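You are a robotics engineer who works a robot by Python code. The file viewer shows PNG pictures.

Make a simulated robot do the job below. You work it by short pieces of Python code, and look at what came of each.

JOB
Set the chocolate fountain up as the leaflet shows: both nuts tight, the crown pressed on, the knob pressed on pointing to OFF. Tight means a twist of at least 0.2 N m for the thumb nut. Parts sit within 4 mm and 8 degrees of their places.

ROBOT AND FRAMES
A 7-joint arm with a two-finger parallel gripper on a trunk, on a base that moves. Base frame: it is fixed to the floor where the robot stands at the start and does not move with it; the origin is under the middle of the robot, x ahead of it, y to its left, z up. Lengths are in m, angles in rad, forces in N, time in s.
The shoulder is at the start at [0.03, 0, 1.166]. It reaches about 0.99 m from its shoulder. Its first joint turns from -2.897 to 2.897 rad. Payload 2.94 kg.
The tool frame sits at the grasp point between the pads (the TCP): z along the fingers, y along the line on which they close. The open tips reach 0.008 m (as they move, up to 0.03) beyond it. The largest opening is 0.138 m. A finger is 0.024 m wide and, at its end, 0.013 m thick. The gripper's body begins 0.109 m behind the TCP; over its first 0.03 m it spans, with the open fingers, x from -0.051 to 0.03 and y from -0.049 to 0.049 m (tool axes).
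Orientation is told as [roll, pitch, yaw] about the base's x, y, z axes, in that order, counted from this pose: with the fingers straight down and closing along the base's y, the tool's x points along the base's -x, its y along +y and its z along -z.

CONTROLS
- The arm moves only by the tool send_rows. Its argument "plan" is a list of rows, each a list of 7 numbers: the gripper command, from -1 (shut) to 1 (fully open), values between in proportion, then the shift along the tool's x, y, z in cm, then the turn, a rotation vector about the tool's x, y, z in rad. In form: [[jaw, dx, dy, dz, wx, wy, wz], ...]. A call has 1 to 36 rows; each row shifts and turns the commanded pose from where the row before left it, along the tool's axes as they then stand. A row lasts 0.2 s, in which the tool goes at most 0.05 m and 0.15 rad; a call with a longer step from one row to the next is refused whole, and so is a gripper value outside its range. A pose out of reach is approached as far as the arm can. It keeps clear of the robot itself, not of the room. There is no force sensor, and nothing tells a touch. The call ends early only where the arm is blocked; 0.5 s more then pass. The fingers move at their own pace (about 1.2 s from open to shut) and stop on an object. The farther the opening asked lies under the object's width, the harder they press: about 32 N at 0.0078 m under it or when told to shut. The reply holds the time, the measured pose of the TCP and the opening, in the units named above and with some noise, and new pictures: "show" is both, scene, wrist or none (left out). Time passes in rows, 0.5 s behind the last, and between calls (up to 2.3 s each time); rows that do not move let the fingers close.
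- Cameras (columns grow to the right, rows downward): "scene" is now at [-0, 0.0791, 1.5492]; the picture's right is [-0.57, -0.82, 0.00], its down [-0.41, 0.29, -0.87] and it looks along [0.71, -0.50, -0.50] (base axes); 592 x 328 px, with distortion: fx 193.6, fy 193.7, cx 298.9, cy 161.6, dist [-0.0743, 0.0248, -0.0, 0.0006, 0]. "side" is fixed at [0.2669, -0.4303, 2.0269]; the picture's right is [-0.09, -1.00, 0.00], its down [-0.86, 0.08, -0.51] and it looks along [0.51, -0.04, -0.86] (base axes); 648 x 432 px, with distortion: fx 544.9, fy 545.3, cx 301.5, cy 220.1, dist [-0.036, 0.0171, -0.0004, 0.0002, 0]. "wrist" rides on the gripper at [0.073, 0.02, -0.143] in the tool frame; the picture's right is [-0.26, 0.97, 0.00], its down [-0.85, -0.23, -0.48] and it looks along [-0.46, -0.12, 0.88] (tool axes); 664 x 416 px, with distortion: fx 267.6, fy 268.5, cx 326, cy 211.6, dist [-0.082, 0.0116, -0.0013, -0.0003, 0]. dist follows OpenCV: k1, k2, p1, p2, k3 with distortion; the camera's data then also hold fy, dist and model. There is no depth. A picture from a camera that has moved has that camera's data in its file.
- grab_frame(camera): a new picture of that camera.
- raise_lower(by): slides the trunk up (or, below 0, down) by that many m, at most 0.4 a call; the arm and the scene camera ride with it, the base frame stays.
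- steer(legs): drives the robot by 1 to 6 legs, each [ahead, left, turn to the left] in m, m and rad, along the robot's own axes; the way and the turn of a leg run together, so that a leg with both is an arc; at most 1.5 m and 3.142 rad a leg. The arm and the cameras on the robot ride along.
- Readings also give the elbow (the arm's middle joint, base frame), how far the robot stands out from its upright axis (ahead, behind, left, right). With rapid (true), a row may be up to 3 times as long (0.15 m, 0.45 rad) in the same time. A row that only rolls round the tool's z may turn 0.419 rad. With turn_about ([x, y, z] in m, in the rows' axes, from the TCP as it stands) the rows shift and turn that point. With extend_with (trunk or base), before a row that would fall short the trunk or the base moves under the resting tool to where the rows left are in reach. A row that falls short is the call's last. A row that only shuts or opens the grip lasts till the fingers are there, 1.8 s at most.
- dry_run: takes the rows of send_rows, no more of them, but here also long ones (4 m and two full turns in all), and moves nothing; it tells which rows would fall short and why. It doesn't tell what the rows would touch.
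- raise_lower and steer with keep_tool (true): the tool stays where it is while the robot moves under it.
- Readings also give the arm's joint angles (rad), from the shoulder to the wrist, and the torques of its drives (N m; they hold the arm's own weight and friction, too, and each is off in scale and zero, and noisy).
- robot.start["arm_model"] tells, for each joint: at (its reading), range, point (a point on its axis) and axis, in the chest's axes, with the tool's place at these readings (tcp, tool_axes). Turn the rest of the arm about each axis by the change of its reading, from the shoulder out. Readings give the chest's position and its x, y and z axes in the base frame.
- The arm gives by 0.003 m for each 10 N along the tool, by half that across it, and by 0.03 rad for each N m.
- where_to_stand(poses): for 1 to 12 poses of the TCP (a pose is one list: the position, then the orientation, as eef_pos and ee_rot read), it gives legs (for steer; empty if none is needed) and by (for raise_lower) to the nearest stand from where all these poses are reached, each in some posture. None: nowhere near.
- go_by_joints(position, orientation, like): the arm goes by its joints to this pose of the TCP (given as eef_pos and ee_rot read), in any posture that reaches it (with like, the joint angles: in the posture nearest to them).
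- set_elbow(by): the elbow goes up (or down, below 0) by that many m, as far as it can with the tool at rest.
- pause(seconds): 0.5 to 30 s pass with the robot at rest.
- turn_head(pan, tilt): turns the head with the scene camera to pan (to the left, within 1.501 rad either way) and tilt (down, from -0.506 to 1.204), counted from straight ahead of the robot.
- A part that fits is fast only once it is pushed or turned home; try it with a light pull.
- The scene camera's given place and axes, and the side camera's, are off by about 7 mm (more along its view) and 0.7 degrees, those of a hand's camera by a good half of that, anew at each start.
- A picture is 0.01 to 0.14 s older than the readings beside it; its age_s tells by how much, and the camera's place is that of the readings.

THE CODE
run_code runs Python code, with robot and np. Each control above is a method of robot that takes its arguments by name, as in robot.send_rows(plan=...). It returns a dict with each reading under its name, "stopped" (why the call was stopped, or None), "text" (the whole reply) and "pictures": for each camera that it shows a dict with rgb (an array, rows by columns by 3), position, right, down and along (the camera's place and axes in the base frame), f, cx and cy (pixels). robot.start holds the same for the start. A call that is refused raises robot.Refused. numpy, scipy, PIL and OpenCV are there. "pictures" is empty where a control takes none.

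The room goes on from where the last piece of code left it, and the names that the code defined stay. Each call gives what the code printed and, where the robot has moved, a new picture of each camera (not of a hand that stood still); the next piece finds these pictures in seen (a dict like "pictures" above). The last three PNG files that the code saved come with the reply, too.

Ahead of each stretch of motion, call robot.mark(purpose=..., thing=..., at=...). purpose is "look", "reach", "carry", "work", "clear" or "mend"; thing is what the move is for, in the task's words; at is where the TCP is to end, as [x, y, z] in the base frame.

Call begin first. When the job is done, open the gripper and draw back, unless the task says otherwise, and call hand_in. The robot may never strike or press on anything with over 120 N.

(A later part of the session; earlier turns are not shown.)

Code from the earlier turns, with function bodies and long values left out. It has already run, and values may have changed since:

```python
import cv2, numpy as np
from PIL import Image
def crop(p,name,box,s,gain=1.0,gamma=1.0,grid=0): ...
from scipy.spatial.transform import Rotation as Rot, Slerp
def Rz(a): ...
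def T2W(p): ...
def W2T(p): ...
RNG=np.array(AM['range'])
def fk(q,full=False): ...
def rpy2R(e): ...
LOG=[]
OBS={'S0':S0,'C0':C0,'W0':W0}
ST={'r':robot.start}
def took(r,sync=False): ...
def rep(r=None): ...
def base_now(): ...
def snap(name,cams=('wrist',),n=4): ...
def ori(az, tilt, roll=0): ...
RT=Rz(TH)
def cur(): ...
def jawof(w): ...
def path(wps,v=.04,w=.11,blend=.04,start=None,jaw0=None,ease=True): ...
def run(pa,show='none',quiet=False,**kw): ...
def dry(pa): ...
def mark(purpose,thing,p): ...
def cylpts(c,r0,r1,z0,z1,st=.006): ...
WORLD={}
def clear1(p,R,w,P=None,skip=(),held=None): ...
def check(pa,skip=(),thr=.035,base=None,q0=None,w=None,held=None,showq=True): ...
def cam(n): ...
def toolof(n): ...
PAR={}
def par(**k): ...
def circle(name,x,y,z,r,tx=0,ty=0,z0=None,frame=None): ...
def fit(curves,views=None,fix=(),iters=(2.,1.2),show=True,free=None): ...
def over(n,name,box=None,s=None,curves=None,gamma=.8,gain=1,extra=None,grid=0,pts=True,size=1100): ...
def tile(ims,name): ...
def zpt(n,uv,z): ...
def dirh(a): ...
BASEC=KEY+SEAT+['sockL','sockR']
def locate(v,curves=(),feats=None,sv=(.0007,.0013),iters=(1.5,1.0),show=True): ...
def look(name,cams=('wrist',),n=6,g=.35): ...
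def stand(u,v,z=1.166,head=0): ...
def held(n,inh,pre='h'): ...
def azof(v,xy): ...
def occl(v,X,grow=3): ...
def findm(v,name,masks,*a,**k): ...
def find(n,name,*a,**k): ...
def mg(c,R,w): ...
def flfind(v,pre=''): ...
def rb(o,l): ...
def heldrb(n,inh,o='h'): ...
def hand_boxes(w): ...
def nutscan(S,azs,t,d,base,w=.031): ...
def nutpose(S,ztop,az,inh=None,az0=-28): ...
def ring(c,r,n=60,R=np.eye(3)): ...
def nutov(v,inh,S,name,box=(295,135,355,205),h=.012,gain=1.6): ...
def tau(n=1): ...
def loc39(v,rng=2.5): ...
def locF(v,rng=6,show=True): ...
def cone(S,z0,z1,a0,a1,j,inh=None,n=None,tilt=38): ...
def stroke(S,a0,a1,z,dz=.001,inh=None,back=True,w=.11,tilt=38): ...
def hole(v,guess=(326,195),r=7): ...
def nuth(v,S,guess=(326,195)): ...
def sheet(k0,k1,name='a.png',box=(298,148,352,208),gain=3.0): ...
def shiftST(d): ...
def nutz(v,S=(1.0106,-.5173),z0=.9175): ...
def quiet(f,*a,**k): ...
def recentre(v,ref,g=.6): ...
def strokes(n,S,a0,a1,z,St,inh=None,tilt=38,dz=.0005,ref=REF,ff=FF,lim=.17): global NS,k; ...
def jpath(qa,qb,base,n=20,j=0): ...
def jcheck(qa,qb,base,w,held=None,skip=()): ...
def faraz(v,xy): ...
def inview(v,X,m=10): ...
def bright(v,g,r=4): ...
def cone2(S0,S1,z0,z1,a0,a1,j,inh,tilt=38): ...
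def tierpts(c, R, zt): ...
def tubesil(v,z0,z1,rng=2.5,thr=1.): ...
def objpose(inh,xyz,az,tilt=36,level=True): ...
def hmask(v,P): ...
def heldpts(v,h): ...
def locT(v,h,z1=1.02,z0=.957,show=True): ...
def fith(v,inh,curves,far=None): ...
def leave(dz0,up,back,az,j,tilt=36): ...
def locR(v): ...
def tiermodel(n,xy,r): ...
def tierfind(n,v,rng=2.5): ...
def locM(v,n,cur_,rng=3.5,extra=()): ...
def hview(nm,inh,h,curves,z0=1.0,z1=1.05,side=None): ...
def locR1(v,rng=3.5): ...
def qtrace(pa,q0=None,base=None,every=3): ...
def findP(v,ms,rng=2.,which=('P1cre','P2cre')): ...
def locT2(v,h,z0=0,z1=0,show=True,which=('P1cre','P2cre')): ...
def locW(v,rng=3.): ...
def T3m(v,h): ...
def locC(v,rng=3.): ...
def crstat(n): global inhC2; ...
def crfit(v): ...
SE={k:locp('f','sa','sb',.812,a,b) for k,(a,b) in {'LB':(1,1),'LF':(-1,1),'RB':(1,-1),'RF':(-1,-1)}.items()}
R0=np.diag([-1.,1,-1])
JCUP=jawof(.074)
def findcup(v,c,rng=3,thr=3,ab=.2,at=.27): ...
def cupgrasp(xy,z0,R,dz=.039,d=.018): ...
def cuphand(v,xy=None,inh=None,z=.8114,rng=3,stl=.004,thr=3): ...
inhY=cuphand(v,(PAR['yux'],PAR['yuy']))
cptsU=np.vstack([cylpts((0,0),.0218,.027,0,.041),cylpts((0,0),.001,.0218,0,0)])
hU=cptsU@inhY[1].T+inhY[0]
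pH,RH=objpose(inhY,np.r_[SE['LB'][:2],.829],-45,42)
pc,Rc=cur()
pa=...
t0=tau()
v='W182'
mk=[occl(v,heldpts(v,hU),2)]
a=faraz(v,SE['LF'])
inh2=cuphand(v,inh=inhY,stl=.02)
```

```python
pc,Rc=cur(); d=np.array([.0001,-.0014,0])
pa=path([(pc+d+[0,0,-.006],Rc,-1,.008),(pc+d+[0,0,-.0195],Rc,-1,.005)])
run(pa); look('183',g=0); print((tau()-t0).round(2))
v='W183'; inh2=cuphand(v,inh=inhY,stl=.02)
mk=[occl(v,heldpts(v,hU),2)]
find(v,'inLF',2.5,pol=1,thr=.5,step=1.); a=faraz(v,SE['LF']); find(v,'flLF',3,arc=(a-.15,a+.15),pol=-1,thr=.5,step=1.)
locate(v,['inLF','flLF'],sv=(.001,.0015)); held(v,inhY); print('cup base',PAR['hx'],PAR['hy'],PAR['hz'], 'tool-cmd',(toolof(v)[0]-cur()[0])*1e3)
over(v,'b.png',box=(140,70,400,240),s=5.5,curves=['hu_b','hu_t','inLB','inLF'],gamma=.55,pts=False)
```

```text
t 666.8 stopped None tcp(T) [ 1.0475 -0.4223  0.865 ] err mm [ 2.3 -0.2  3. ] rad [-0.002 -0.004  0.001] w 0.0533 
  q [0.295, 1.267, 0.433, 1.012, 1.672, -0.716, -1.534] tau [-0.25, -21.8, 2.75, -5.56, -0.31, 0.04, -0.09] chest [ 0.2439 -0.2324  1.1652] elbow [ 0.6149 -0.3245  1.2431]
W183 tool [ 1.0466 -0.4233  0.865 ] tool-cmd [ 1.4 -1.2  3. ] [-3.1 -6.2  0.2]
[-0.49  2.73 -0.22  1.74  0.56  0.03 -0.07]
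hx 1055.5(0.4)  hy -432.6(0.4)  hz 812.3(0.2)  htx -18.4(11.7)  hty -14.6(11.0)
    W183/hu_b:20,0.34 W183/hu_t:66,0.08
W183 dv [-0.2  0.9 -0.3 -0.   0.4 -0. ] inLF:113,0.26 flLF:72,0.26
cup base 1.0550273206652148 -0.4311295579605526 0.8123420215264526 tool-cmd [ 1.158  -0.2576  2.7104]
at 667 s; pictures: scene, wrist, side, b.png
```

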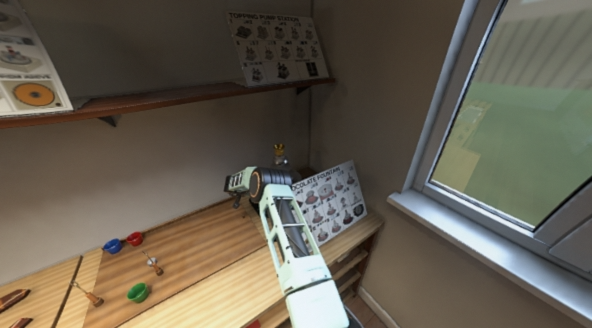

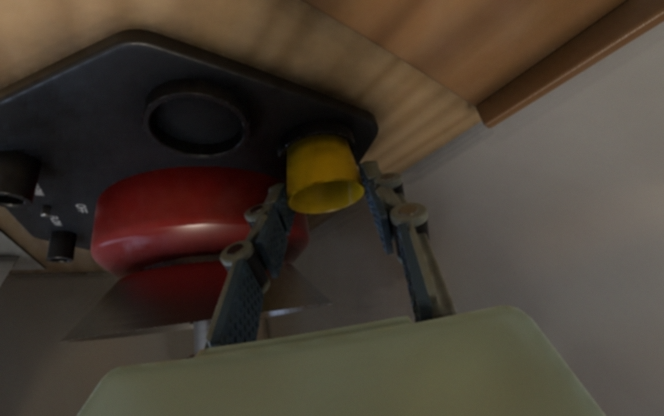

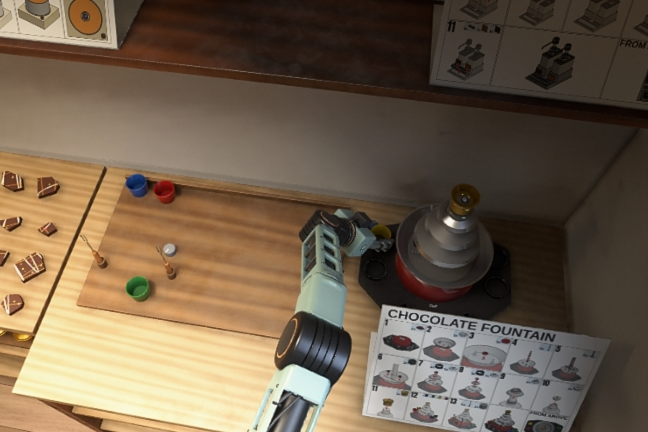

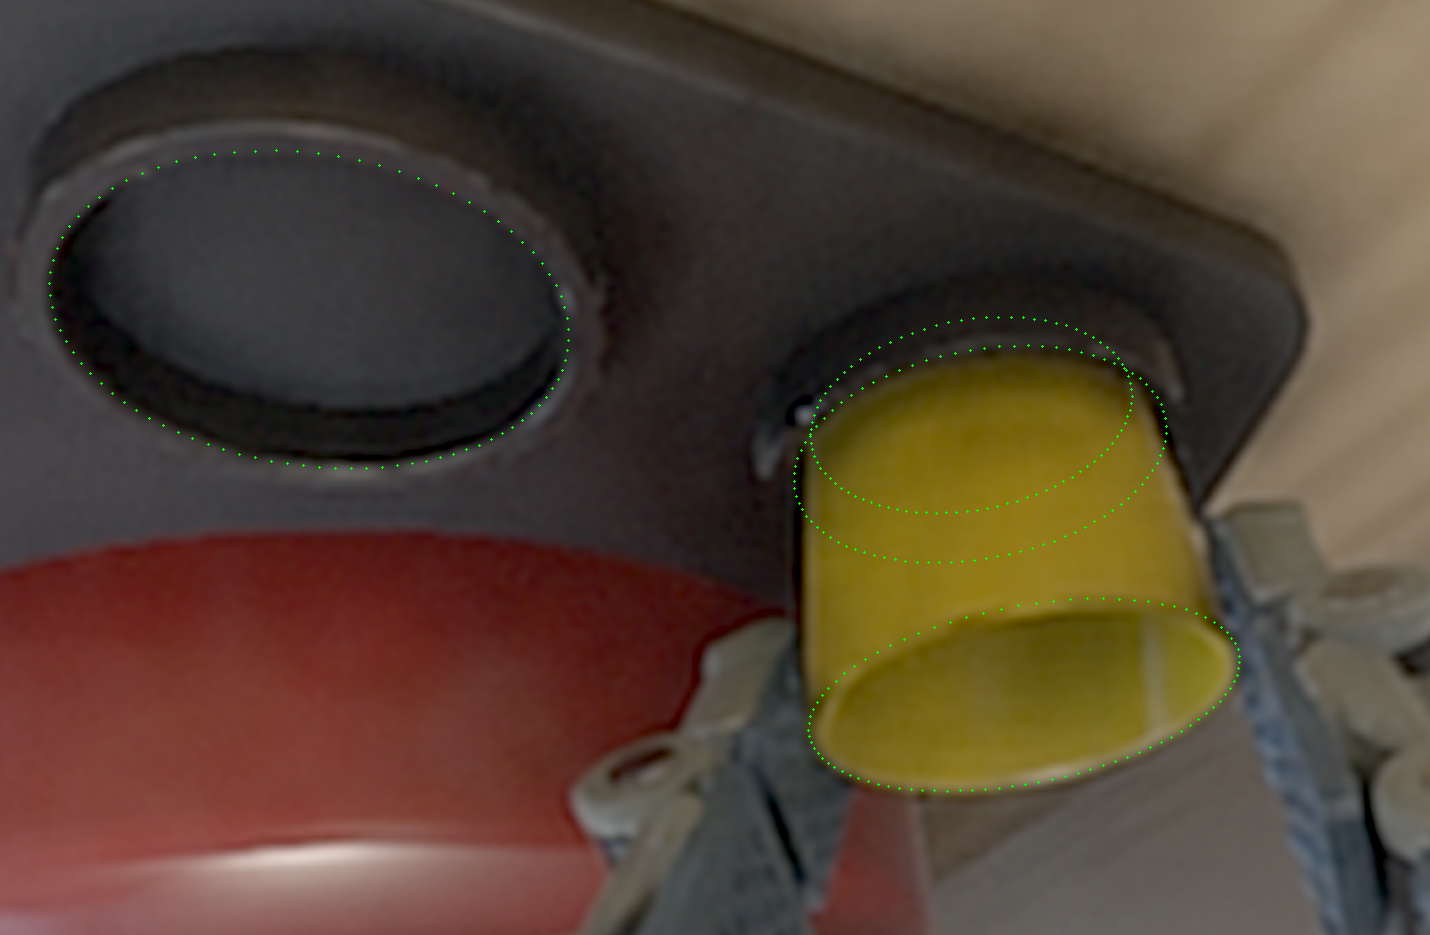

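```python
WORLD['cLB']=cptsU+np.r_[SE['LB'][:2],.812]
def ikq3(p,R,base,q3,q0):
    c,h=base; Rc=Rz(h); pl=Rc.T@(T2W(p)-c); Rl=Rc.T@RT@R; q=np.array(q0,float); q[2]=q3; idx=[0,1,3,4,5,6]
    for it in range(200):
        pp,RR,P,A=fk(q,True); e=np.r_[pl-pp,Rot.from_matrix(Rl@RR.T).as_rotvec()*.3]
        if np.linalg.norm(e)<2e-4: break
        J=np.vstack([np.cross(A,pp-P).T,A.T*.3])[:,idx]; dq=J.T@np.linalg.solve(J@J.T+1e-4*np.eye(6),e)
        q[idx]+=dq*min(1,.2/np.abs(dq).max()); q=np.clip(q,RNG[:,0],RNG[:,1])
    return q,np.linalg.norm(e),W2T(P@Rc.T+c)
def show(p,R,w,P,skip,n=4,held=None):
    cl=clear1(p,R,w,P,skip,held); ks=sorted(cl,key=lambda x:cl[x][0])[:n]; return ' '.join('%d:%s/%s'%(cl[k][0]*1e3,k,cl[k][1]) for k in ks)
for z in (1.166,1.225):
  for az,t in ((30,38),(32,42)):
    R=ori(az,t,0); p=cupgrasp(SE['RB'],.812,R); base=stand(.245,-.58,z)
    for q3 in (-.3,0,.3,.6):
        q,e,P=ikq3(p,R,base,q3,[.4,1.3,0,.9,.6,.6,-1]); print(z,az,t,q3,'e%.4f r%.3f'%(e,np.linalg.norm(P[5]-P[1])),q.round(2),show(p,R,.064,P,('table','tray')))
```

```text
1.166 30 38 -0.3 e0.0000 r0.667 [ 0.23  1.27 -0.3   0.91  1.16  0.81 -1.56] 8:base/tip 9:bowl/k2 28:leaflet/forearm 39:flange/k1
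1.166 30 38 0 e0.0000 r0.667 [ 0.36  1.25  0.    0.91  0.83  0.7  -1.46] 8:base/tip 9:bowl/k2 28:leaflet/forearm 39:flange/k1
1.166 30 38 0.3 e0.0000 r0.667 [ 0.49  1.27  0.3   0.91  0.44  0.62 -1.29] 8:base/tip 9:bowl/k2 25:leaflet/forearm 39:flange/k1
1.166 30 38 0.6 e0.0001 r0.667 [ 0.61  1.33  0.6   0.91 -0.01  0.6  -1.07] 8:base/tip 9:bowl/k2 19:leaflet/forearm 39:flange/k1
1.166 32 42 -0.3 e0.0000 r0.665 [ 0.25  1.28 -0.3   0.93  1.28  0.84 -1.71] 8:base/tip 13:bowl/k2 16:leaflet/forearm 34:right/wrist
1.166 32 42 0 e0.0002 r0.665 [ 0.38  1.26  0.    0.93  0.97  0.72 -1.63] 8:base/tip 13:bowl/k2 15:leaflet/forearm 34:right/wrist
1.166 32 42 0.3 e0.0002 r0.665 [ 0.52  1.28  0.3   0.93  0.59  0.63 -1.47] 8:base/tip 12:leaflet/forearm 13:bowl/k2 34:right/wrist
1.166 32 42 0.6 e0.0000 r0.665 [ 0.64  1.34  0.6   0.93  0.14  0.58 -1.25] 6:leaflet/forearm 8:base/tip 13:bowl/k2 34:right/wrist
1.225 30 38 -0.3 e0.0001 r0.678 [ 0.24  1.4  -0.3   0.83  1.22  0.78 -1.61] 8:base/tip 9:bowl/k2 32:leaflet/forearm 39:flange/k1
1.225 30 38 0 e0.0000 r0.678 [ 0.36  1.38  0.    0.83  0.87  0.67 -1.51] 8:base/tip 9:bowl/k2 32:leaflet/forearm 39:flange/k1
1.225 30 38 0.3 e0.0000 r0.678 [ 0.48  1.4   0.3   0.83  0.46  0.6  -1.35] 8:base/tip 9:bowl/k2 29:leaflet/forearm 39:flange/k1
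1.225 30 38 0.6 e0.0001 r0.678 [ 0.59  1.45  0.6   0.83 -0.01  0.57 -1.13] 8:base/tip 9:bowl/k2 24:leaflet/forearm 39:flange/k1
1.225 32 42 -0.3 e0.0000 r0.676 [ 0.26  1.41 -0.3   0.84  1.33  0.81 -1.75] 8:base/tip 13:bowl/k2 19:leaflet/forearm 34:right/wrist
1.225 32 42 0 e0.0000 r0.676 [ 0.38  1.39  0.    0.84  1.    0.7  -1.67] 8:base/tip 13:bowl/k2 19:leaflet/forearm 34:right/wrist
1.225 32 42 0.3 e0.0000 r0.676 [ 0.51  1.41  0.3   0.84  0.61  0.61 -1.53] 8:base/tip 13:bowl/k2 16:leaflet/forearm 34:right/wrist
1.225 32 42 0.6 e0.0000 r0.676 [ 0.62  1.47  0.6   0.84  0.15  0.56 -1.32] 8:base/tip 10:leaflet/forearm 13:bowl/k2 34:right/wrist
at 667 s; pictures: none, as the robot has not moved
```

```python
JR=jawof(.066)
pc,Rc=cur(); f=dirh(-45)
a_=[(pc+[0,0,.0025],Rc,-1),(pc+[0,0,.0025],Rc,JR)]
w_=[(pc+[0,0,.014]-.012*f,Rc,JR,.015),(pc+[0,0,.05]-.06*f,Rc,JR)]
pa1=a_+path(w_,start=a_[-1][:2],jaw0=JR)
check(pa1,skip=('cLB',)); q1=qtrace(pa1)
AG=15
RG=ori(AG,38,0); GG=cupgrasp((PAR['gux'],PAR['guy']),.8114,RG); preG=GG+[0,0,.035]-.012*dirh(AG)
pa2=path([(np.array([.86,-.16,.96]),ori(-15,40,0),JCUP),(preG+[-.012,-.05,.04],RG,JCUP),(preG,RG,JCUP,.025)],start=pa1[-1][:2],jaw0=JR,v=.045)
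check(pa2,q0=q1); q2=qtrace(pa2,q1)
pa3=path([(GG,RG,-1),(GG+[-.02,0,.07],RG,-1)],start=pa2[-1][:2],jaw0=-1); q3=qtrace(pa3,q2)
bR=stand(.245,-.58); sh=np.array([0,-.347,0])
RRB=ori(30,38,0); pRB=cupgrasp(SE['RB'],.812,RRB)
inhG=(np.array([0,0,.018])-RG.T@[0,0,.039],RG.T); hU=cptsU@inhG[1].T+inhG[0]
def toRB(st):
    return path([(np.array([.84,-.33,1.07]),ori(10,38,0),-1),(np.array([.88,-.47,1.115]),ori(5,38,0),-1),(np.array([.90,-.64,1.115]),ori(8,38,0),-1),(np.array([.985,-.745,1.06]),ori(15,38,0),-1),(pRB+[-.012,-.028,.10],ori(20,38,0),-1),(pRB+[-.008,-.022,.025],ori(24,38,0),-1,.03)],start=st,jaw0=-1,v=.045)
pa4=toRB((pa3[-1][0]+sh,RG))
check(pa4,q0=q3,base=bR,w=.054,held=hU,skip=('green',),thr=.06); q4=qtrace(pa4,q3,bR)
```

```text
rows 7 ik err 0.0002 reach 0.653 q [ 0.28  1.05  0.43  1.32  1.64 -0.75 -1.36] {'base': (9, 'tip', 1), 'bowl': (22, 'k2', 1)}
   max step [0.01 0.07 0.   0.11 0.02 0.01 0.06] end [ 0.28  1.05  0.43  1.32  1.64 -0.75 -1.36]
rows 16 ik err 0.0001 reach 0.593 q [-0.21  0.9   0.65  1.85  1.22 -0.66 -1.17] {'green': (22, 'tip', 15)}
   max step [0.05 0.08 0.03 0.14 0.07 0.03 0.07] end [-0.21  0.9   0.65  1.85  1.22 -0.66 -1.17]
   max step [0.01 0.06 0.02 0.03 0.07 0.   0.04] end [-0.2   0.81  0.67  1.87  1.32 -0.65 -1.24]
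rows 22 ik err 0.1473 reach 0.652 q [ 0.88  1.75  1.69  1.03  1.57 -0.95 -3.  ] {'right': (-21, 'upper', 15), 'leaflet': (-4, 'forearm', 21), 'bowl': (20, 'k1', 20), 'base': (22, 'held', 21), 'table': (37, 'held', 21), 'T3': (45, 'held', 10), 'crown': (54, 'held', 10), 'T2': (58, 'held', 13), 'flange': (59, 'k1', 21), 'T1': (60, 'k1', 18)}
   max step [0.13 0.35 0.31 0.14 0.36 0.27 0.15] end [ 0.88  1.75  1.69  1.03  1.57 -0.95 -3.  ]
at 667 s; pictures: none, as the robot has not moved
```

```python
b0=base_now()
for AG in (15,30):
  RG=ori(AG,38,0); GG=cupgrasp((PAR['gux'],PAR['guy']),.8114,RG); preG=GG+[0,0,.035]-.012*dirh(AG)
  for q3_ in (-.6,-.3,0,.2):
    q2,e,P=ikq3(preG,RG,b0,q3_,[-.6,.85,0,1.85,0,-.4,.3]); print(AG,q3_,q2.round(2),show(preG,RG,.074,P,('table','tray','green'),2))
    pa3=path([(GG,RG,-1),(GG+[-.02,0,.07],RG,-1)],start=(preG,RG),jaw0=-1); q3=qtrace(pa3,q2)
    pa4=toRB((pa3[-1][0]+sh,RG))+path([(pRB,RRB,-1,.01)],start=toRB((pa3[-1][0]+sh,RG))[-1][:2],jaw0=-1)
    check(pa4,q0=q3,base=bR,w=.054,held=hU,skip=('green','table'),thr=.04); q4=qtrace(pa4,q3,bR)
```

```text
15 -0.6 [-1.17  0.88 -0.6   1.85 -0.9  -0.11  1.54] 37:forkR/tip 93:forkL/tip
   max step [0.02 0.09 0.05 0.03 0.04 0.06 0.01] end [-1.12  0.75 -0.51  1.87 -0.96 -0.    1.53]
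rows 28 ik err 0.0001 reach 0.667 q [ 0.68  1.39  0.81  0.91 -0.35  0.61 -0.9 ] {'base': (2, 'held', 26), 'bowl': (12, 'k2', 27), 'leaflet': (14, 'forearm', 27)}
   max step [0.18 0.12 0.16 0.14 0.1  0.09 0.19] end [ 0.68  1.39  0.81  0.91 -0.35  0.61 -0.9 ]
15 -0.3 [-0.94  0.8  -0.3   1.85  0.98 -0.12 -0.49] 37:forkR/tip 93:forkL/tip
   max step [0.1  0.04 0.12 0.03 0.06 0.07 0.02] end [-1.11  0.75 -0.5   1.87  1.07 -0.   -0.51]
rows 28 ik err 0.0002 reach 0.667 q [ 0.15  1.3  -0.49  0.91  1.35  0.89 -1.6 ] {'base': (2, 'held', 26), 'bowl': (12, 'k2', 27), 'leaflet': (27, 'forearm', 27)}
   max step [0.15 0.11 0.13 0.14 0.06 0.09 0.14] end [ 0.15  1.3  -0.49  0.91  1.35  0.89 -1.6 ]
15 0 [-0.7   0.77  0.    1.85  1.24 -0.28 -0.88] 37:forkR/tip 93:forkL/tip
   max step [0.05 0.07 0.04 0.03 0.14 0.03 0.12] end [-0.77  0.69 -0.06  1.87  1.48 -0.24 -1.08]
rows 28 ik err 0.2014 reach 0.667 q [ 0.8   1.81  1.78  0.92  1.57 -0.99 -3.  ] {'leaflet': (-28, 'forearm', 27), 'right': (-21, 'upper', 15), 'base': (2, 'held', 26), 'bowl': (12, 'k2', 27)}
   max step [0.22 0.35 0.31 0.14 0.36 0.27 0.25] end [ 0.8   1.81  1.78  0.92  1.57 -0.99 -3.  ]
15 0.2 [-0.54  0.78  0.2   1.85  1.26 -0.39 -0.99] 37:forkR/tip 93:forkL/tip
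   max step [0.02 0.07 0.01 0.03 0.11 0.01 0.09] end [-0.57  0.69  0.19  1.87  1.43 -0.37 -1.13]
rows 28 ik err 0.2014 reach 0.667 q [ 0.8   1.81  1.78  0.92  1.57 -0.99 -3.  ] {'leaflet': (-28, 'forearm', 27), 'right': (-21, 'upper', 15), 'base': (2, 'held', 26), 'bowl': (12, 'k2', 27)}
   max step [0.17 0.35 0.31 0.14 0.36 0.27 0.22] end [ 0.8   1.81  1.78  0.92  1.57 -0.99 -3.  ]
30 -0.6 [-1.07  0.86 -0.6   1.9  -0.94 -0.34  1.29] 29:forkR/tip 96:knob/tip
   max step [0.01 0.08 0.03 0.03 0.07 0.05 0.03] end [-1.05  0.74 -0.54  1.92 -1.06 -0.25  1.35]
rows 27 ik err 0.0002 reach 0.667 q [ 0.72  1.42  0.92  0.91 -0.51  0.63 -0.82] {'base': (2, 'held', 25), 'leaflet': (10, 'forearm', 26), 'bowl': (12, 'k2', 26)}
   max step [0.38 0.13 0.43 0.14 0.17 0.25 0.2 ] end [ 0.72  1.42  0.92  0.91 -0.51  0.63 -0.82]
30 -0.3 [-0.84  0.78 -0.3   1.89 -0.56 -0.2   0.75] 29:forkR/tip 96:knob/tip
   max step [0.01 0.07 0.02 0.03 0.02 0.05 0.  ] end [-0.84  0.68 -0.26  1.92 -0.58 -0.12  0.76]
rows 27 ik err 0.0001 reach 0.667 q [ 0.62  1.33  0.64  0.91 -0.07  0.6  -1.04] {'base': (2, 'held', 25), 'bowl': (12, 'k2', 26), 'leaflet': (19, 'forearm', 26)}
   max step [0.21 0.13 0.12 0.14 0.12 0.1  0.22] end [ 0.62  1.33  0.64  0.91 -0.07  0.6  -1.04]
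30 0 [-0.6   0.75  0.    1.89  0.26 -0.17 -0.2 ] 29:forkR/tip 96:knob/tip
   max step [0.03 0.07 0.03 0.03 0.02 0.04 0.  ] end [-0.67  0.66 -0.06  1.92  0.3  -0.11 -0.2 ]
rows 27 ik err 0.0002 reach 0.667 q [ 0.33  1.25 -0.06  0.91  0.9   0.72 -1.49] {'base': (2, 'held', 25), 'bowl': (12, 'k2', 26), 'leaflet': (29, 'forearm', 26)}
   max step [0.19 0.12 0.19 0.14 0.09 0.1  0.19] end [ 0.33  1.25 -0.06  0.91  0.9   0.72 -1.49]
30 0.2 [-0.44  0.76  0.2   1.89  0.69 -0.23 -0.72] 29:forkR/tip 96:knob/tip
   max step [0.05 0.07 0.05 0.03 0.05 0.05 0.02] end [-0.54  0.67  0.1   1.92  0.79 -0.15 -0.75]
rows 27 ik err 0.0002 reach 0.667 q [ 0.16  1.3  -0.46  0.91  1.33  0.88 -1.59] {'base': (2, 'held', 25), 'bowl': (12, 'k2', 26), 'leaflet': (28, 'forearm', 26)}
   max step [0.27 0.11 0.37 0.14 0.12 0.15 0.17] end [ 0.16  1.3  -0.46  0.91  1.33  0.88 -1.59]
at 667 s; pictures: none, as the robot has not moved
```

```python
AG=30
RG=ori(AG,38,0); GG=cupgrasp((PAR['gux'],PAR['guy']),.8114,RG); preG=GG+[0,0,.040]-.014*dirh(AG)
qG,e,P=ikq3(preG,RG,b0,0.,[-.6,.85,0,1.85,0,-.4,.3]); print(qG)
w_=[(pc+[0,0,.014]-.012*f,Rc,JR,.015),(pc+[0,0,.05]-.055*f,Rc,JCUP),(pc+[0,0,.09]-.11*f,Rc,JCUP)]
pa1=a_+path(w_,start=a_[-1][:2],jaw0=JR); check(pa1,skip=('cLB',)); q1=qtrace(pa1)
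jcheck(q1,qG,b0,.074)
pa3=path([(GG,RG,-1),(GG+[-.01,0,.05],RG,-1),(np.array([.82,.10,1.09]),RG,-1)],start=(preG,RG),jaw0=-1); q3=qtrace(pa3,qG)
def toRB(st):
    return path([(np.array([.87,-.45,1.12]),ori(14,38,0),-1),(np.array([.90,-.64,1.12]),ori(8,38,0),-1),(np.array([.985,-.745,1.06]),ori(15,38,0),-1),(pRB+[-.012,-.028,.10],ori(20,38,0),-1),(pRB+[-.008,-.022,.025],ori(24,38,0),-1,.03)],start=st,jaw0=-1,v=.045)
pa4=toRB((pa3[-1][0]+sh,RG))
check(pa4,q0=q3,base=bR,w=.054,held=hU,skip=('green','table'),thr=.06); q4=qtrace(pa4,q3,bR)
```

```text
[-0.601   0.7355  0.      1.9039  0.2737 -0.1658 -0.2126]
rows 9 ik err 0.0001 reach 0.653 q [ 0.26  0.9   0.45  1.5   1.65 -0.79 -1.28] {'base': (9, 'tip', 1), 'bowl': (22, 'k2', 1)}
   max step [0.01 0.09 0.01 0.12 0.01 0.02 0.06] end [ 0.26  0.9   0.45  1.5   1.65 -0.79 -1.28]
   [ 0.967 -0.344  0.952] az -45 tilt 42
   [ 0.993 -0.267  0.962] az -31 tilt 48
   [ 0.999 -0.179  0.966] az -18 tilt 51
   [ 0.983 -0.088  0.962] az -5 tilt 52
   [ 0.945 -0.006  0.95 ] az 8 tilt 50
   [0.891 0.06  0.932] az 19 tilt 46
   [0.826 0.103 0.912] az 28 tilt 40
{'forkR': (-4, 'tip', 17), 'green': (28, 'tip', 19), 'tray': (64, 'tip', 19), 'table': (75, 'tip', 19), 'bowl': (78, 'tip', 0), 'knob': (86, 'tip', 16)}
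   max step [0.03 0.09 0.06 0.03 0.02 0.09 0.01] end [-0.76  0.4  -0.24  1.81  0.27  0.28 -0.19]
rows 19 ik err 0.0001 reach 0.652 q [ 0.41  1.16  0.07  1.03  0.75  0.61 -1.37] {'bowl': (20, 'k1', 17), 'base': (22, 'held', 18), 'right': (42, 'wrist', 18), 'leaflet': (44, 'forearm', 18), 'T3': (46, 'held', 8), 'crown': (54, 'held', 8), 'flange': (59, 'k1', 18), 'T1': (60, 'k1', 16)}
   max step [0.13 0.12 0.04 0.14 0.07 0.06 0.12] end [ 0.41  1.16  0.07  1.03  0.75  0.61 -1.37]
at 667 s; pictures: none, as the robot has not moved
```

```python
pM=np.array([.80,-.04,.975]); RM=ori(22,38,0)
for q3_ in (-.1,0,.1):
    qM,e,P=ikq3(pM,RM,b0,q3_,[-.35,.6,0,2.,0,-.3,0]); print(qM.round(2))
    pa2=path([(preG+[-.012,-.035,.035],RG,JCUP),(preG,RG,JCUP,.025)],start=(pM,RM),jaw0=JCUP,v=.045)
    check(pa2,q0=qM,w=.074); q2=qtrace(pa2,qM); q3=qtrace(pa3,q2); q4=qtrace(pa4,q3,bR)
qM,e,P=ikq3(pM,RM,b0,0,[-.35,.6,0,2.,0,-.3,0]); jcheck(q1,qM,b0,.074)
def R2rpy(R): return Rot.from_matrix(RT@R@R0.T).as_euler('xyz')
def gojoints(p,R,q):
    r=took(robot.go_by_joints(position=[float(x) for x in T2W(p)],orientation=[float(x) for x in R2rpy(R)],like=[float(x) for x in q]))
    ST['p']=T2W(p); ST['R']=RT@R; rep(); return r
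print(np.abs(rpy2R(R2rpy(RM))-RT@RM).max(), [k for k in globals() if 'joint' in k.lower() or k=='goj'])
```

```text
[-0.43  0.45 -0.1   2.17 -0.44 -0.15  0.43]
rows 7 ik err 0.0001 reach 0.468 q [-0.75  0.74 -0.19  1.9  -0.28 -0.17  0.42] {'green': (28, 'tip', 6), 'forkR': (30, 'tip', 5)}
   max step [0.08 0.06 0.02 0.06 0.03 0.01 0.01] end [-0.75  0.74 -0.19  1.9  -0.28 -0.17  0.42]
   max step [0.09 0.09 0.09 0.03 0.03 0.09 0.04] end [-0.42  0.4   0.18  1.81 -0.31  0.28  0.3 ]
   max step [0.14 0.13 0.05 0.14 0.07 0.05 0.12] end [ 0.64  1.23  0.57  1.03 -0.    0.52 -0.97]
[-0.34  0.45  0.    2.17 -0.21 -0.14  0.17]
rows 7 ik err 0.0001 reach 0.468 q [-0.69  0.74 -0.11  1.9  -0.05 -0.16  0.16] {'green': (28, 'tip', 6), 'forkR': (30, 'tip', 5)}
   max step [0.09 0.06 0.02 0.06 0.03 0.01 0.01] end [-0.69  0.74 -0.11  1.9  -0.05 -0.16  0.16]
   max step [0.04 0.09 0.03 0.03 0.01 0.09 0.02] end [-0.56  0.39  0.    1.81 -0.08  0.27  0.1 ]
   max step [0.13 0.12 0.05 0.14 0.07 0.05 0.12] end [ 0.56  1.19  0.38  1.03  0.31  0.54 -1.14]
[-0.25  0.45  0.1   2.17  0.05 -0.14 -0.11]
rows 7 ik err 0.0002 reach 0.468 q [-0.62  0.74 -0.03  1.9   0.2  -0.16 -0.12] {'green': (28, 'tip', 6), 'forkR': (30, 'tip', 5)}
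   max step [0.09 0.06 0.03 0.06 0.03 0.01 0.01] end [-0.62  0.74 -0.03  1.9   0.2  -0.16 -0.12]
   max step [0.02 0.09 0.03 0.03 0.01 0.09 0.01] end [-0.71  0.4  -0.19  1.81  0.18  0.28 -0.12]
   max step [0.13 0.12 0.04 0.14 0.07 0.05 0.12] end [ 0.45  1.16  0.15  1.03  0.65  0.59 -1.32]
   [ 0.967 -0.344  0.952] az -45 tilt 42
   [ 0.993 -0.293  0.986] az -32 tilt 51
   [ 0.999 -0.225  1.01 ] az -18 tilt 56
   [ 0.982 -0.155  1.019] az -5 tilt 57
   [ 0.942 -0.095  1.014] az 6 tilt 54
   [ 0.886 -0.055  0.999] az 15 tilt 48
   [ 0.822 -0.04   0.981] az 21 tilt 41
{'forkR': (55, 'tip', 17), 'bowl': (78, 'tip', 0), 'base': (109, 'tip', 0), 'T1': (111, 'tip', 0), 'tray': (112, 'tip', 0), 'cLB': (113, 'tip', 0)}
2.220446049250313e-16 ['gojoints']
at 667 s; pictures: none, as the robot has not moved
```

```python
pM=np.array([.80,-.07,.98]); RM=ori(20,38,0)
qM,e,P=ikq3(pM,RM,b0,.1,[-.25,.45,0,2.1,0,-.2,0]); print(qM.round(2)); jcheck(q1,qM,b0,.074)
mark('clear','yellow cup',pa1[-1][0]); run(pa1); snap('184')
mark('reach','green cup',GG); r=gojoints(pM,RM,qM); print(r['text'][:200])
if not r['stopped']:
    pa2=path([(preG+[-.012,-.04,.035],RG,JCUP),(preG,RG,JCUP,.025)],jaw0=JCUP,v=.045)
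    check(pa2,w=.074); run(pa2); look('185')
    over('W185','a.png',box=(0,0,664,416),s=2,curves=['gu_b','gu_t','ru_t','bu_t'])
over('W184','b.png',box=(100,60,450,300),s=4,curves=['inLB','inLF'],extra=[ring(np.r_[SE['LB'][:2],.8535],.0268)],gamma=.6)
```

```text
[-0.19  0.42  0.1   2.2  -0.07 -0.14 -0.01]
   [ 0.967 -0.344  0.952] az -45 tilt 42
   [ 0.989 -0.3    0.986] az -32 tilt 50
   [ 0.993 -0.241  1.009] az -20 tilt 55
   [ 0.976 -0.179  1.019] az -7 tilt 56
   [ 0.939 -0.125  1.016] az 3 tilt 53
   [ 0.885 -0.088  1.003] az 12 tilt 48
   [ 0.822 -0.071  0.986] az 19 tilt 41
{'bowl': (78, 'tip', 0), 'forkR': (84, 'tip', 17), 'base': (109, 'tip', 0), 'T1': (111, 'tip', 0), 'tray': (112, 'tip', 0), 'cLB': (113, 'tip', 0)}
t 669.3 stopped None tcp(T) [ 0.9678 -0.345   0.9523] err mm [ 0.4 -0.6  0.3] rad [-0.003 -0.006  0.004] w 0.0738 
  q [0.279, 0.906, 0.473, 1.51, 1.623, -0.798, -1.265] tau [0.4, -20.79, 3.57, -6.78, -0.71, -0.45, -0.11] chest [ 0.2443 -0.2325  1.1656] elbow [ 0.5677 -0.305   1.3595]
t 672.0 stopped None tcp(T) [ 0.7987 -0.0705  0.9797] err mm [-1.3 -0.5 -0.3] rad [ 0.002 -0.    -0.007] w 0.0738 
  q [-0.194, 0.421, 0.099, 2.201, -0.073, -0.143, -0.002] tau [1.0, -13.66, 1.09, -6.45, 0.09, -1.13, -0.14] chest [ 0.2446 -0.2312  1.1656] elbow [ 0.4509 -0.1944  1.4821]
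t: 672.0
eef_pos: [0.7578, -0.2621, 0.9797]
ee_rot: [0.002, -0.664, 0.096]
width: 0.0738
joint angles: [-0.194, 0.421, 0.099, 2.201, -0.073, -0.143, -0.002]
joint torques: [1.0, -13.66, 1.09, -6.45, 0
rows 8 ik err 0.0001 reach 0.466 q [-0.64  0.74 -0.05  1.91  0.11 -0.16 -0.03] {'green': (28, 'tip', 7), 'forkR': (29, 'tip', 6)}
t 673.9 stopped None tcp(T) [0.8033 0.1111 0.904 ] err mm [-0.7 -1.5 -0.6] rad [-0.002  0.003 -0.002] w 0.0738 
  q [-0.642, 0.737, -0.056, 1.904, 0.113, -0.159, -0.03] tau [0.38, -17.71, -0.12, -5.92, 0.06, -1.22, -0.03] chest [ 0.2446 -0.2312  1.1656] elbow [ 0.489  -0.0747  1.4092]
W185 tool [0.8033 0.1124 0.904 ] tool-cmd [-0.7 -0.2 -0.6] [-1.4  1.9 -2.2]
at 674 s; pictures: scene, wrist, side, a.png, b.png
```

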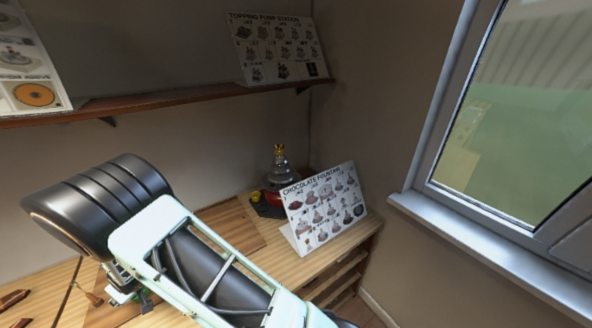

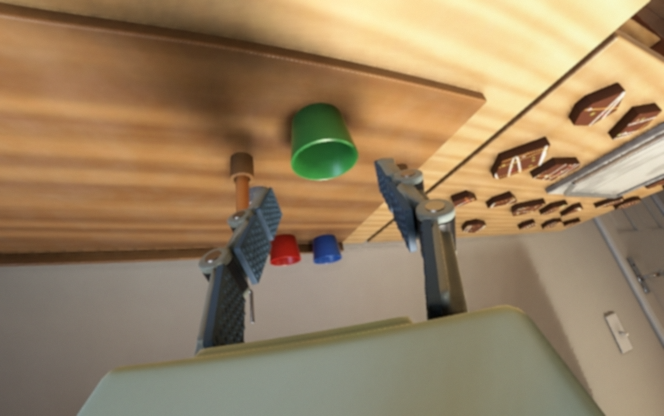

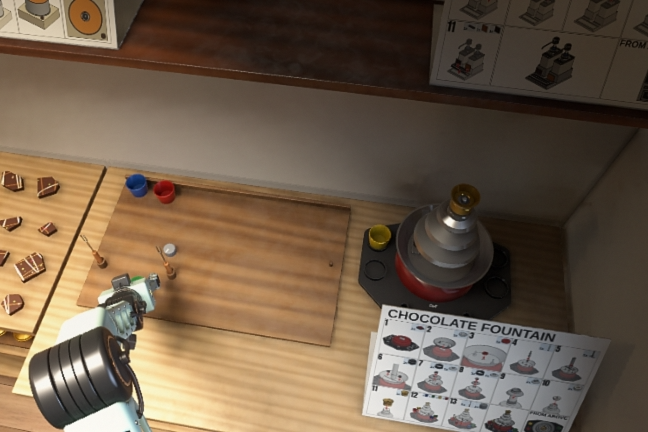

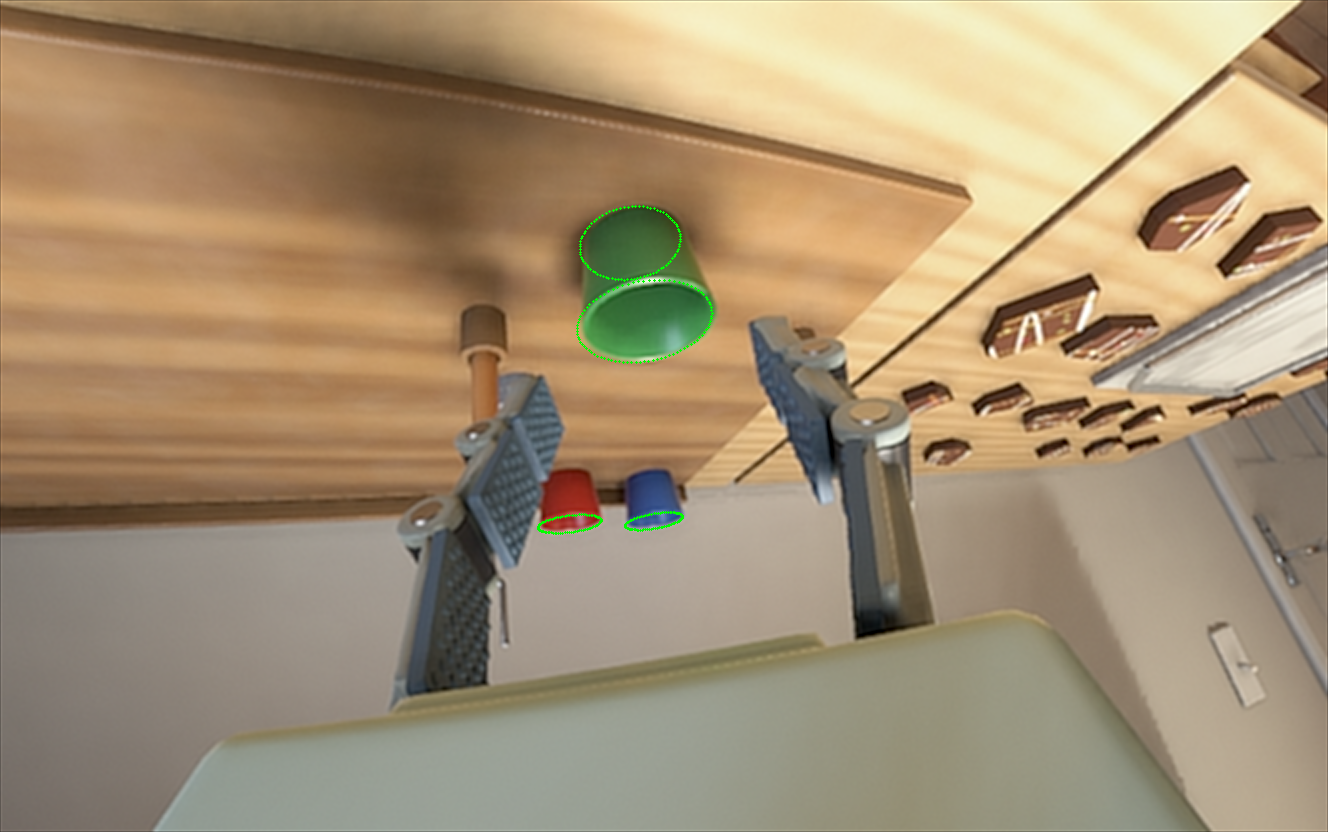

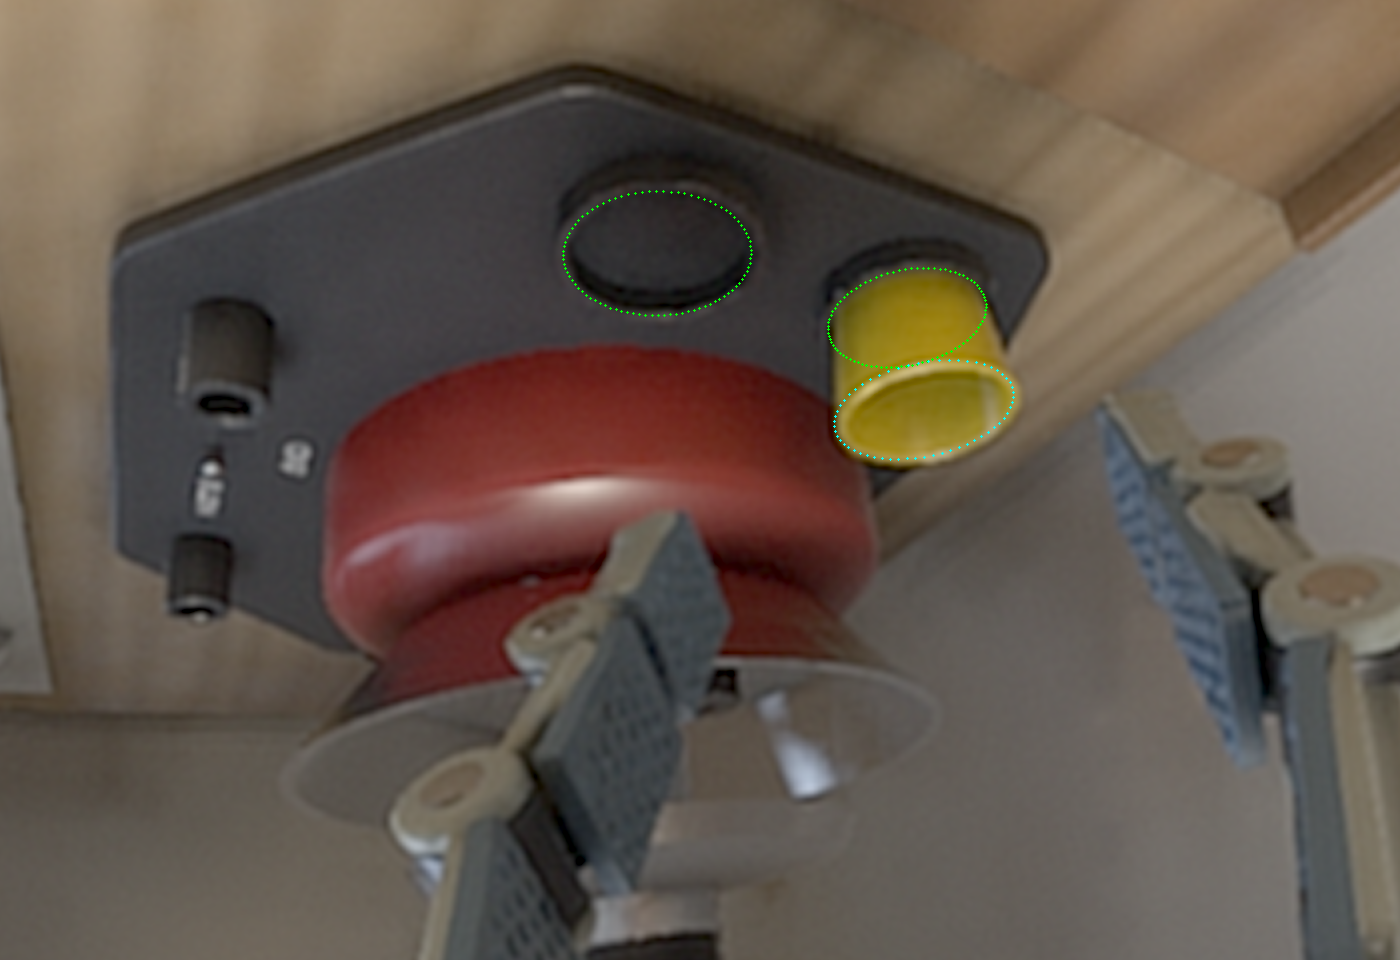

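```python
v='W185'; findcup(v,'g'); fit(['gu_b','gu_t'],views=[v],free=['gux','guy'])
snap('185',('scene',),6)
ims=[]
for k in ['C0','C1','C5','C25','C185']:
    print(k,cam(k)['position'].round(3),cam(k)['R'][:,2].round(2))
Image.fromarray(np.vstack([crop(OBS['C0'],None,(0,0,592,328),2,gamma=.6),crop(OBS['C185'],None,(0,0,592,328),2,gamma=.6,grid=50)])).save('a.png')
Image.fromarray(np.vstack([crop(OBS['C1'],None,(0,0,592,328),2,gamma=.6),crop(OBS['C5'],None,(0,0,592,328),2,gamma=.6)])).save('b.png')
print(ST['r']['stands out'])
```

```text
gux 825.0(0.1)  guy 126.7(0.1)
    W185/gu_b:60,0.13 W185/gu_t:71,0.77
C0 [-0.026  0.088  1.548] [ 0.8  -0.32 -0.51]
C1 [ 0.221 -0.182  1.548] [ 0.7  -0.5  -0.51]
C5 [ 0.22  -0.18   1.549] [ 0.7  -0.5  -0.51]
C25 [ 0.226 -0.388  1.548] [ 0.7  -0.5  -0.51]
C185 [ 0.241 -0.14   1.548] [ 0.7  -0.51 -0.51]
[0.606, 0.283, 0.402, 0.283]
at 674 s; pictures: a.png, b.png
```

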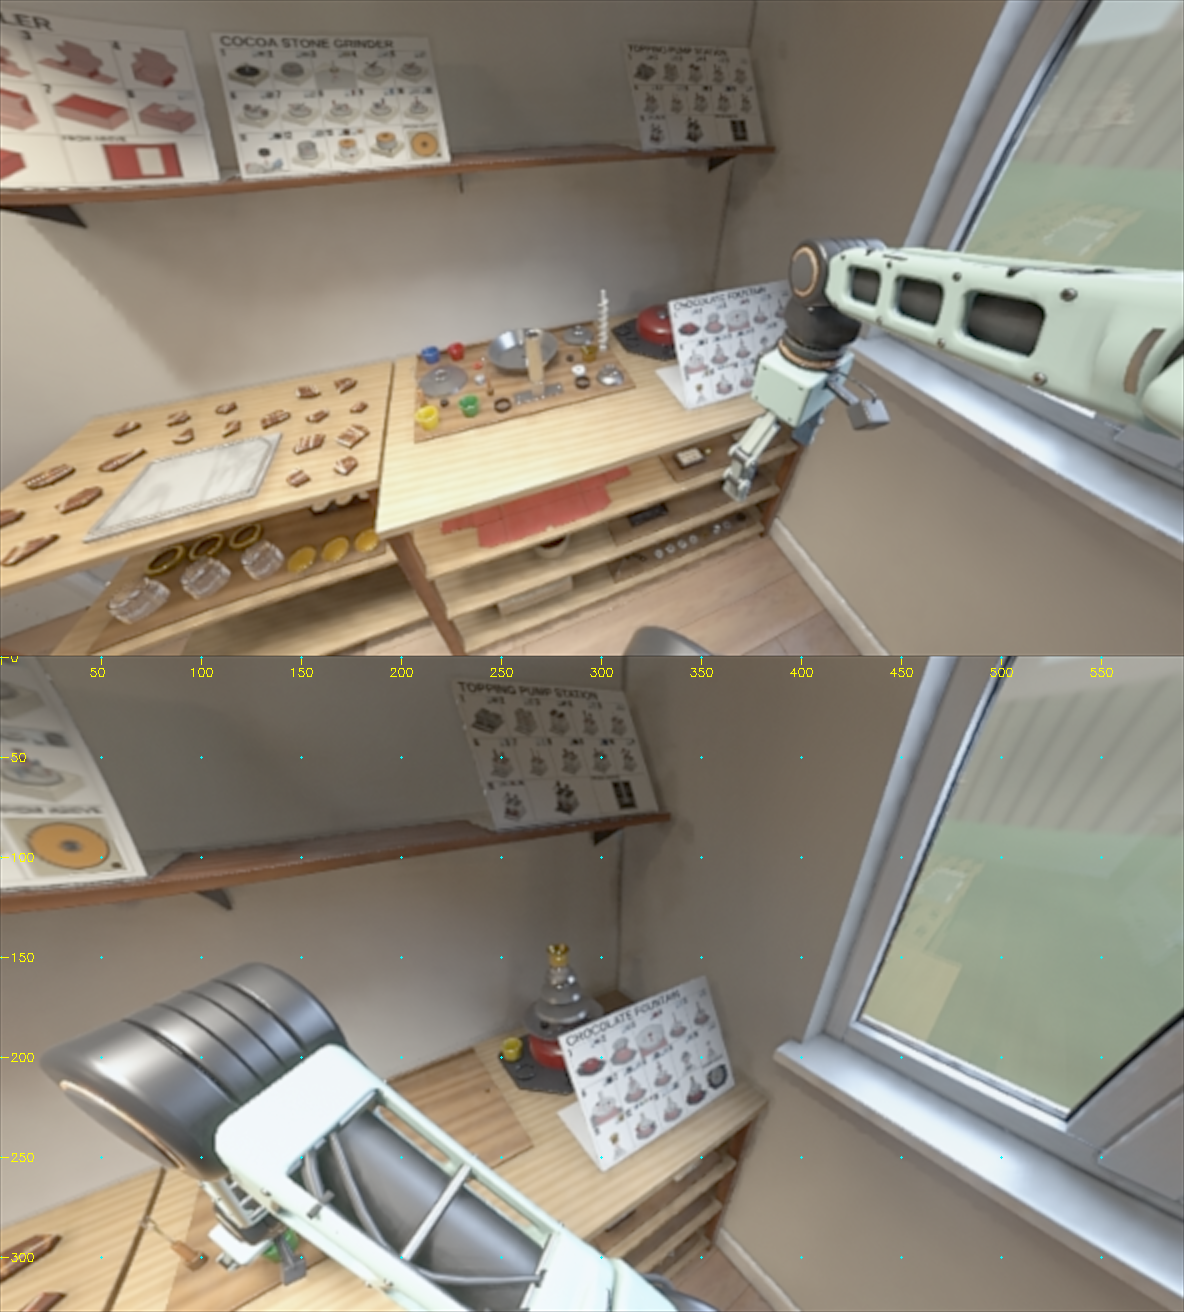

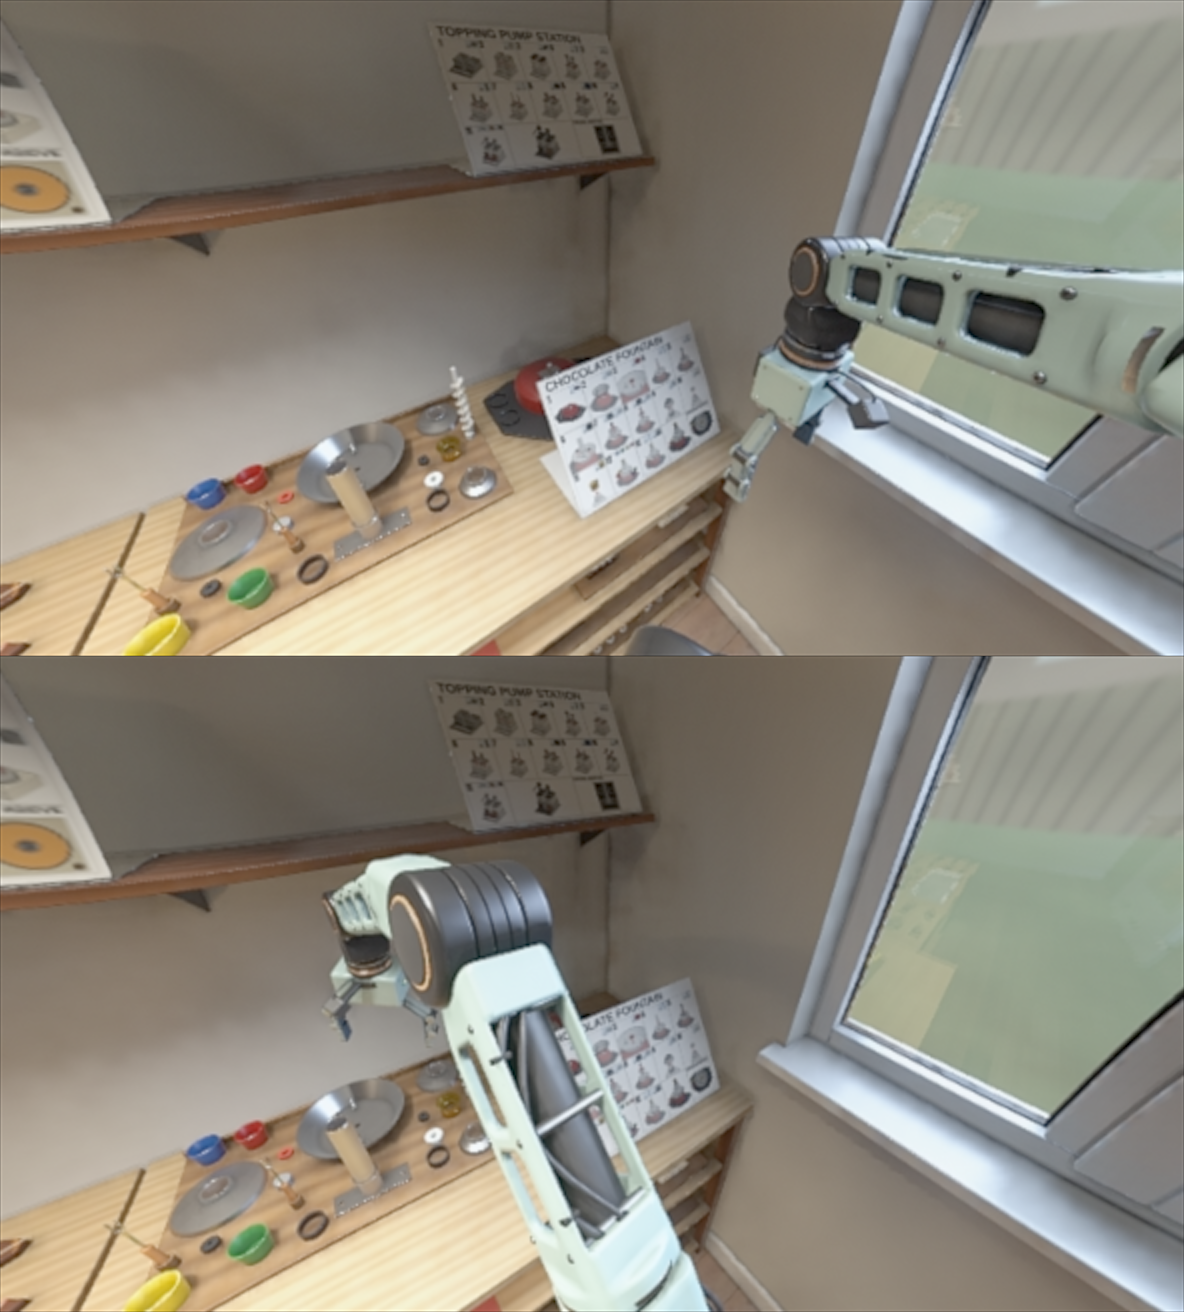

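```python
tile([crop(OBS['C5'],None,(340,170,440,328),5,gamma=.6,grid=20),crop(OBS['C25'],None,(320,170,440,328),5,gamma=.6,grid=20)],'a.png')
crop(OBS['C25'],'b.png',(0,0,592,328),2.2,gamma=.6,grid=50)
print('floor line C0',[zpt('C0',uv,0.).round(3) for uv in [(385,267),(410,300),(430,327)]])
print([ (round(l['t']),W2T(np.array(l['chest position'])).round(3)) for l in LOG[::25]])
```

```text
floor line C0 [array([ 0.547, -0.901,  0.   ]), array([ 0.278, -0.89 ,  0.   ]), array([ 0.11, -0.88,  0.  ])]
[(3, array([ 0.224, -0.273,  1.166])), (68, array([ 0.23 , -0.48 ,  1.167])), (140, array([ 0.23 , -0.48 ,  1.167])), (240, array([ 0.23 , -0.48 ,  1.167])), (313, array([ 0.23 , -0.481,  1.167])), (354, array([ 0.243, -0.579,  1.167])), (434, array([ 0.242, -0.58 ,  1.165])), (509, array([ 0.243, -0.578,  1.166])), (572, array([ 0.244, -0.231,  1.167])), (636, array([ 0.244, -0.233,  1.166]))]
at 674 s; pictures: a.png, b.png
```

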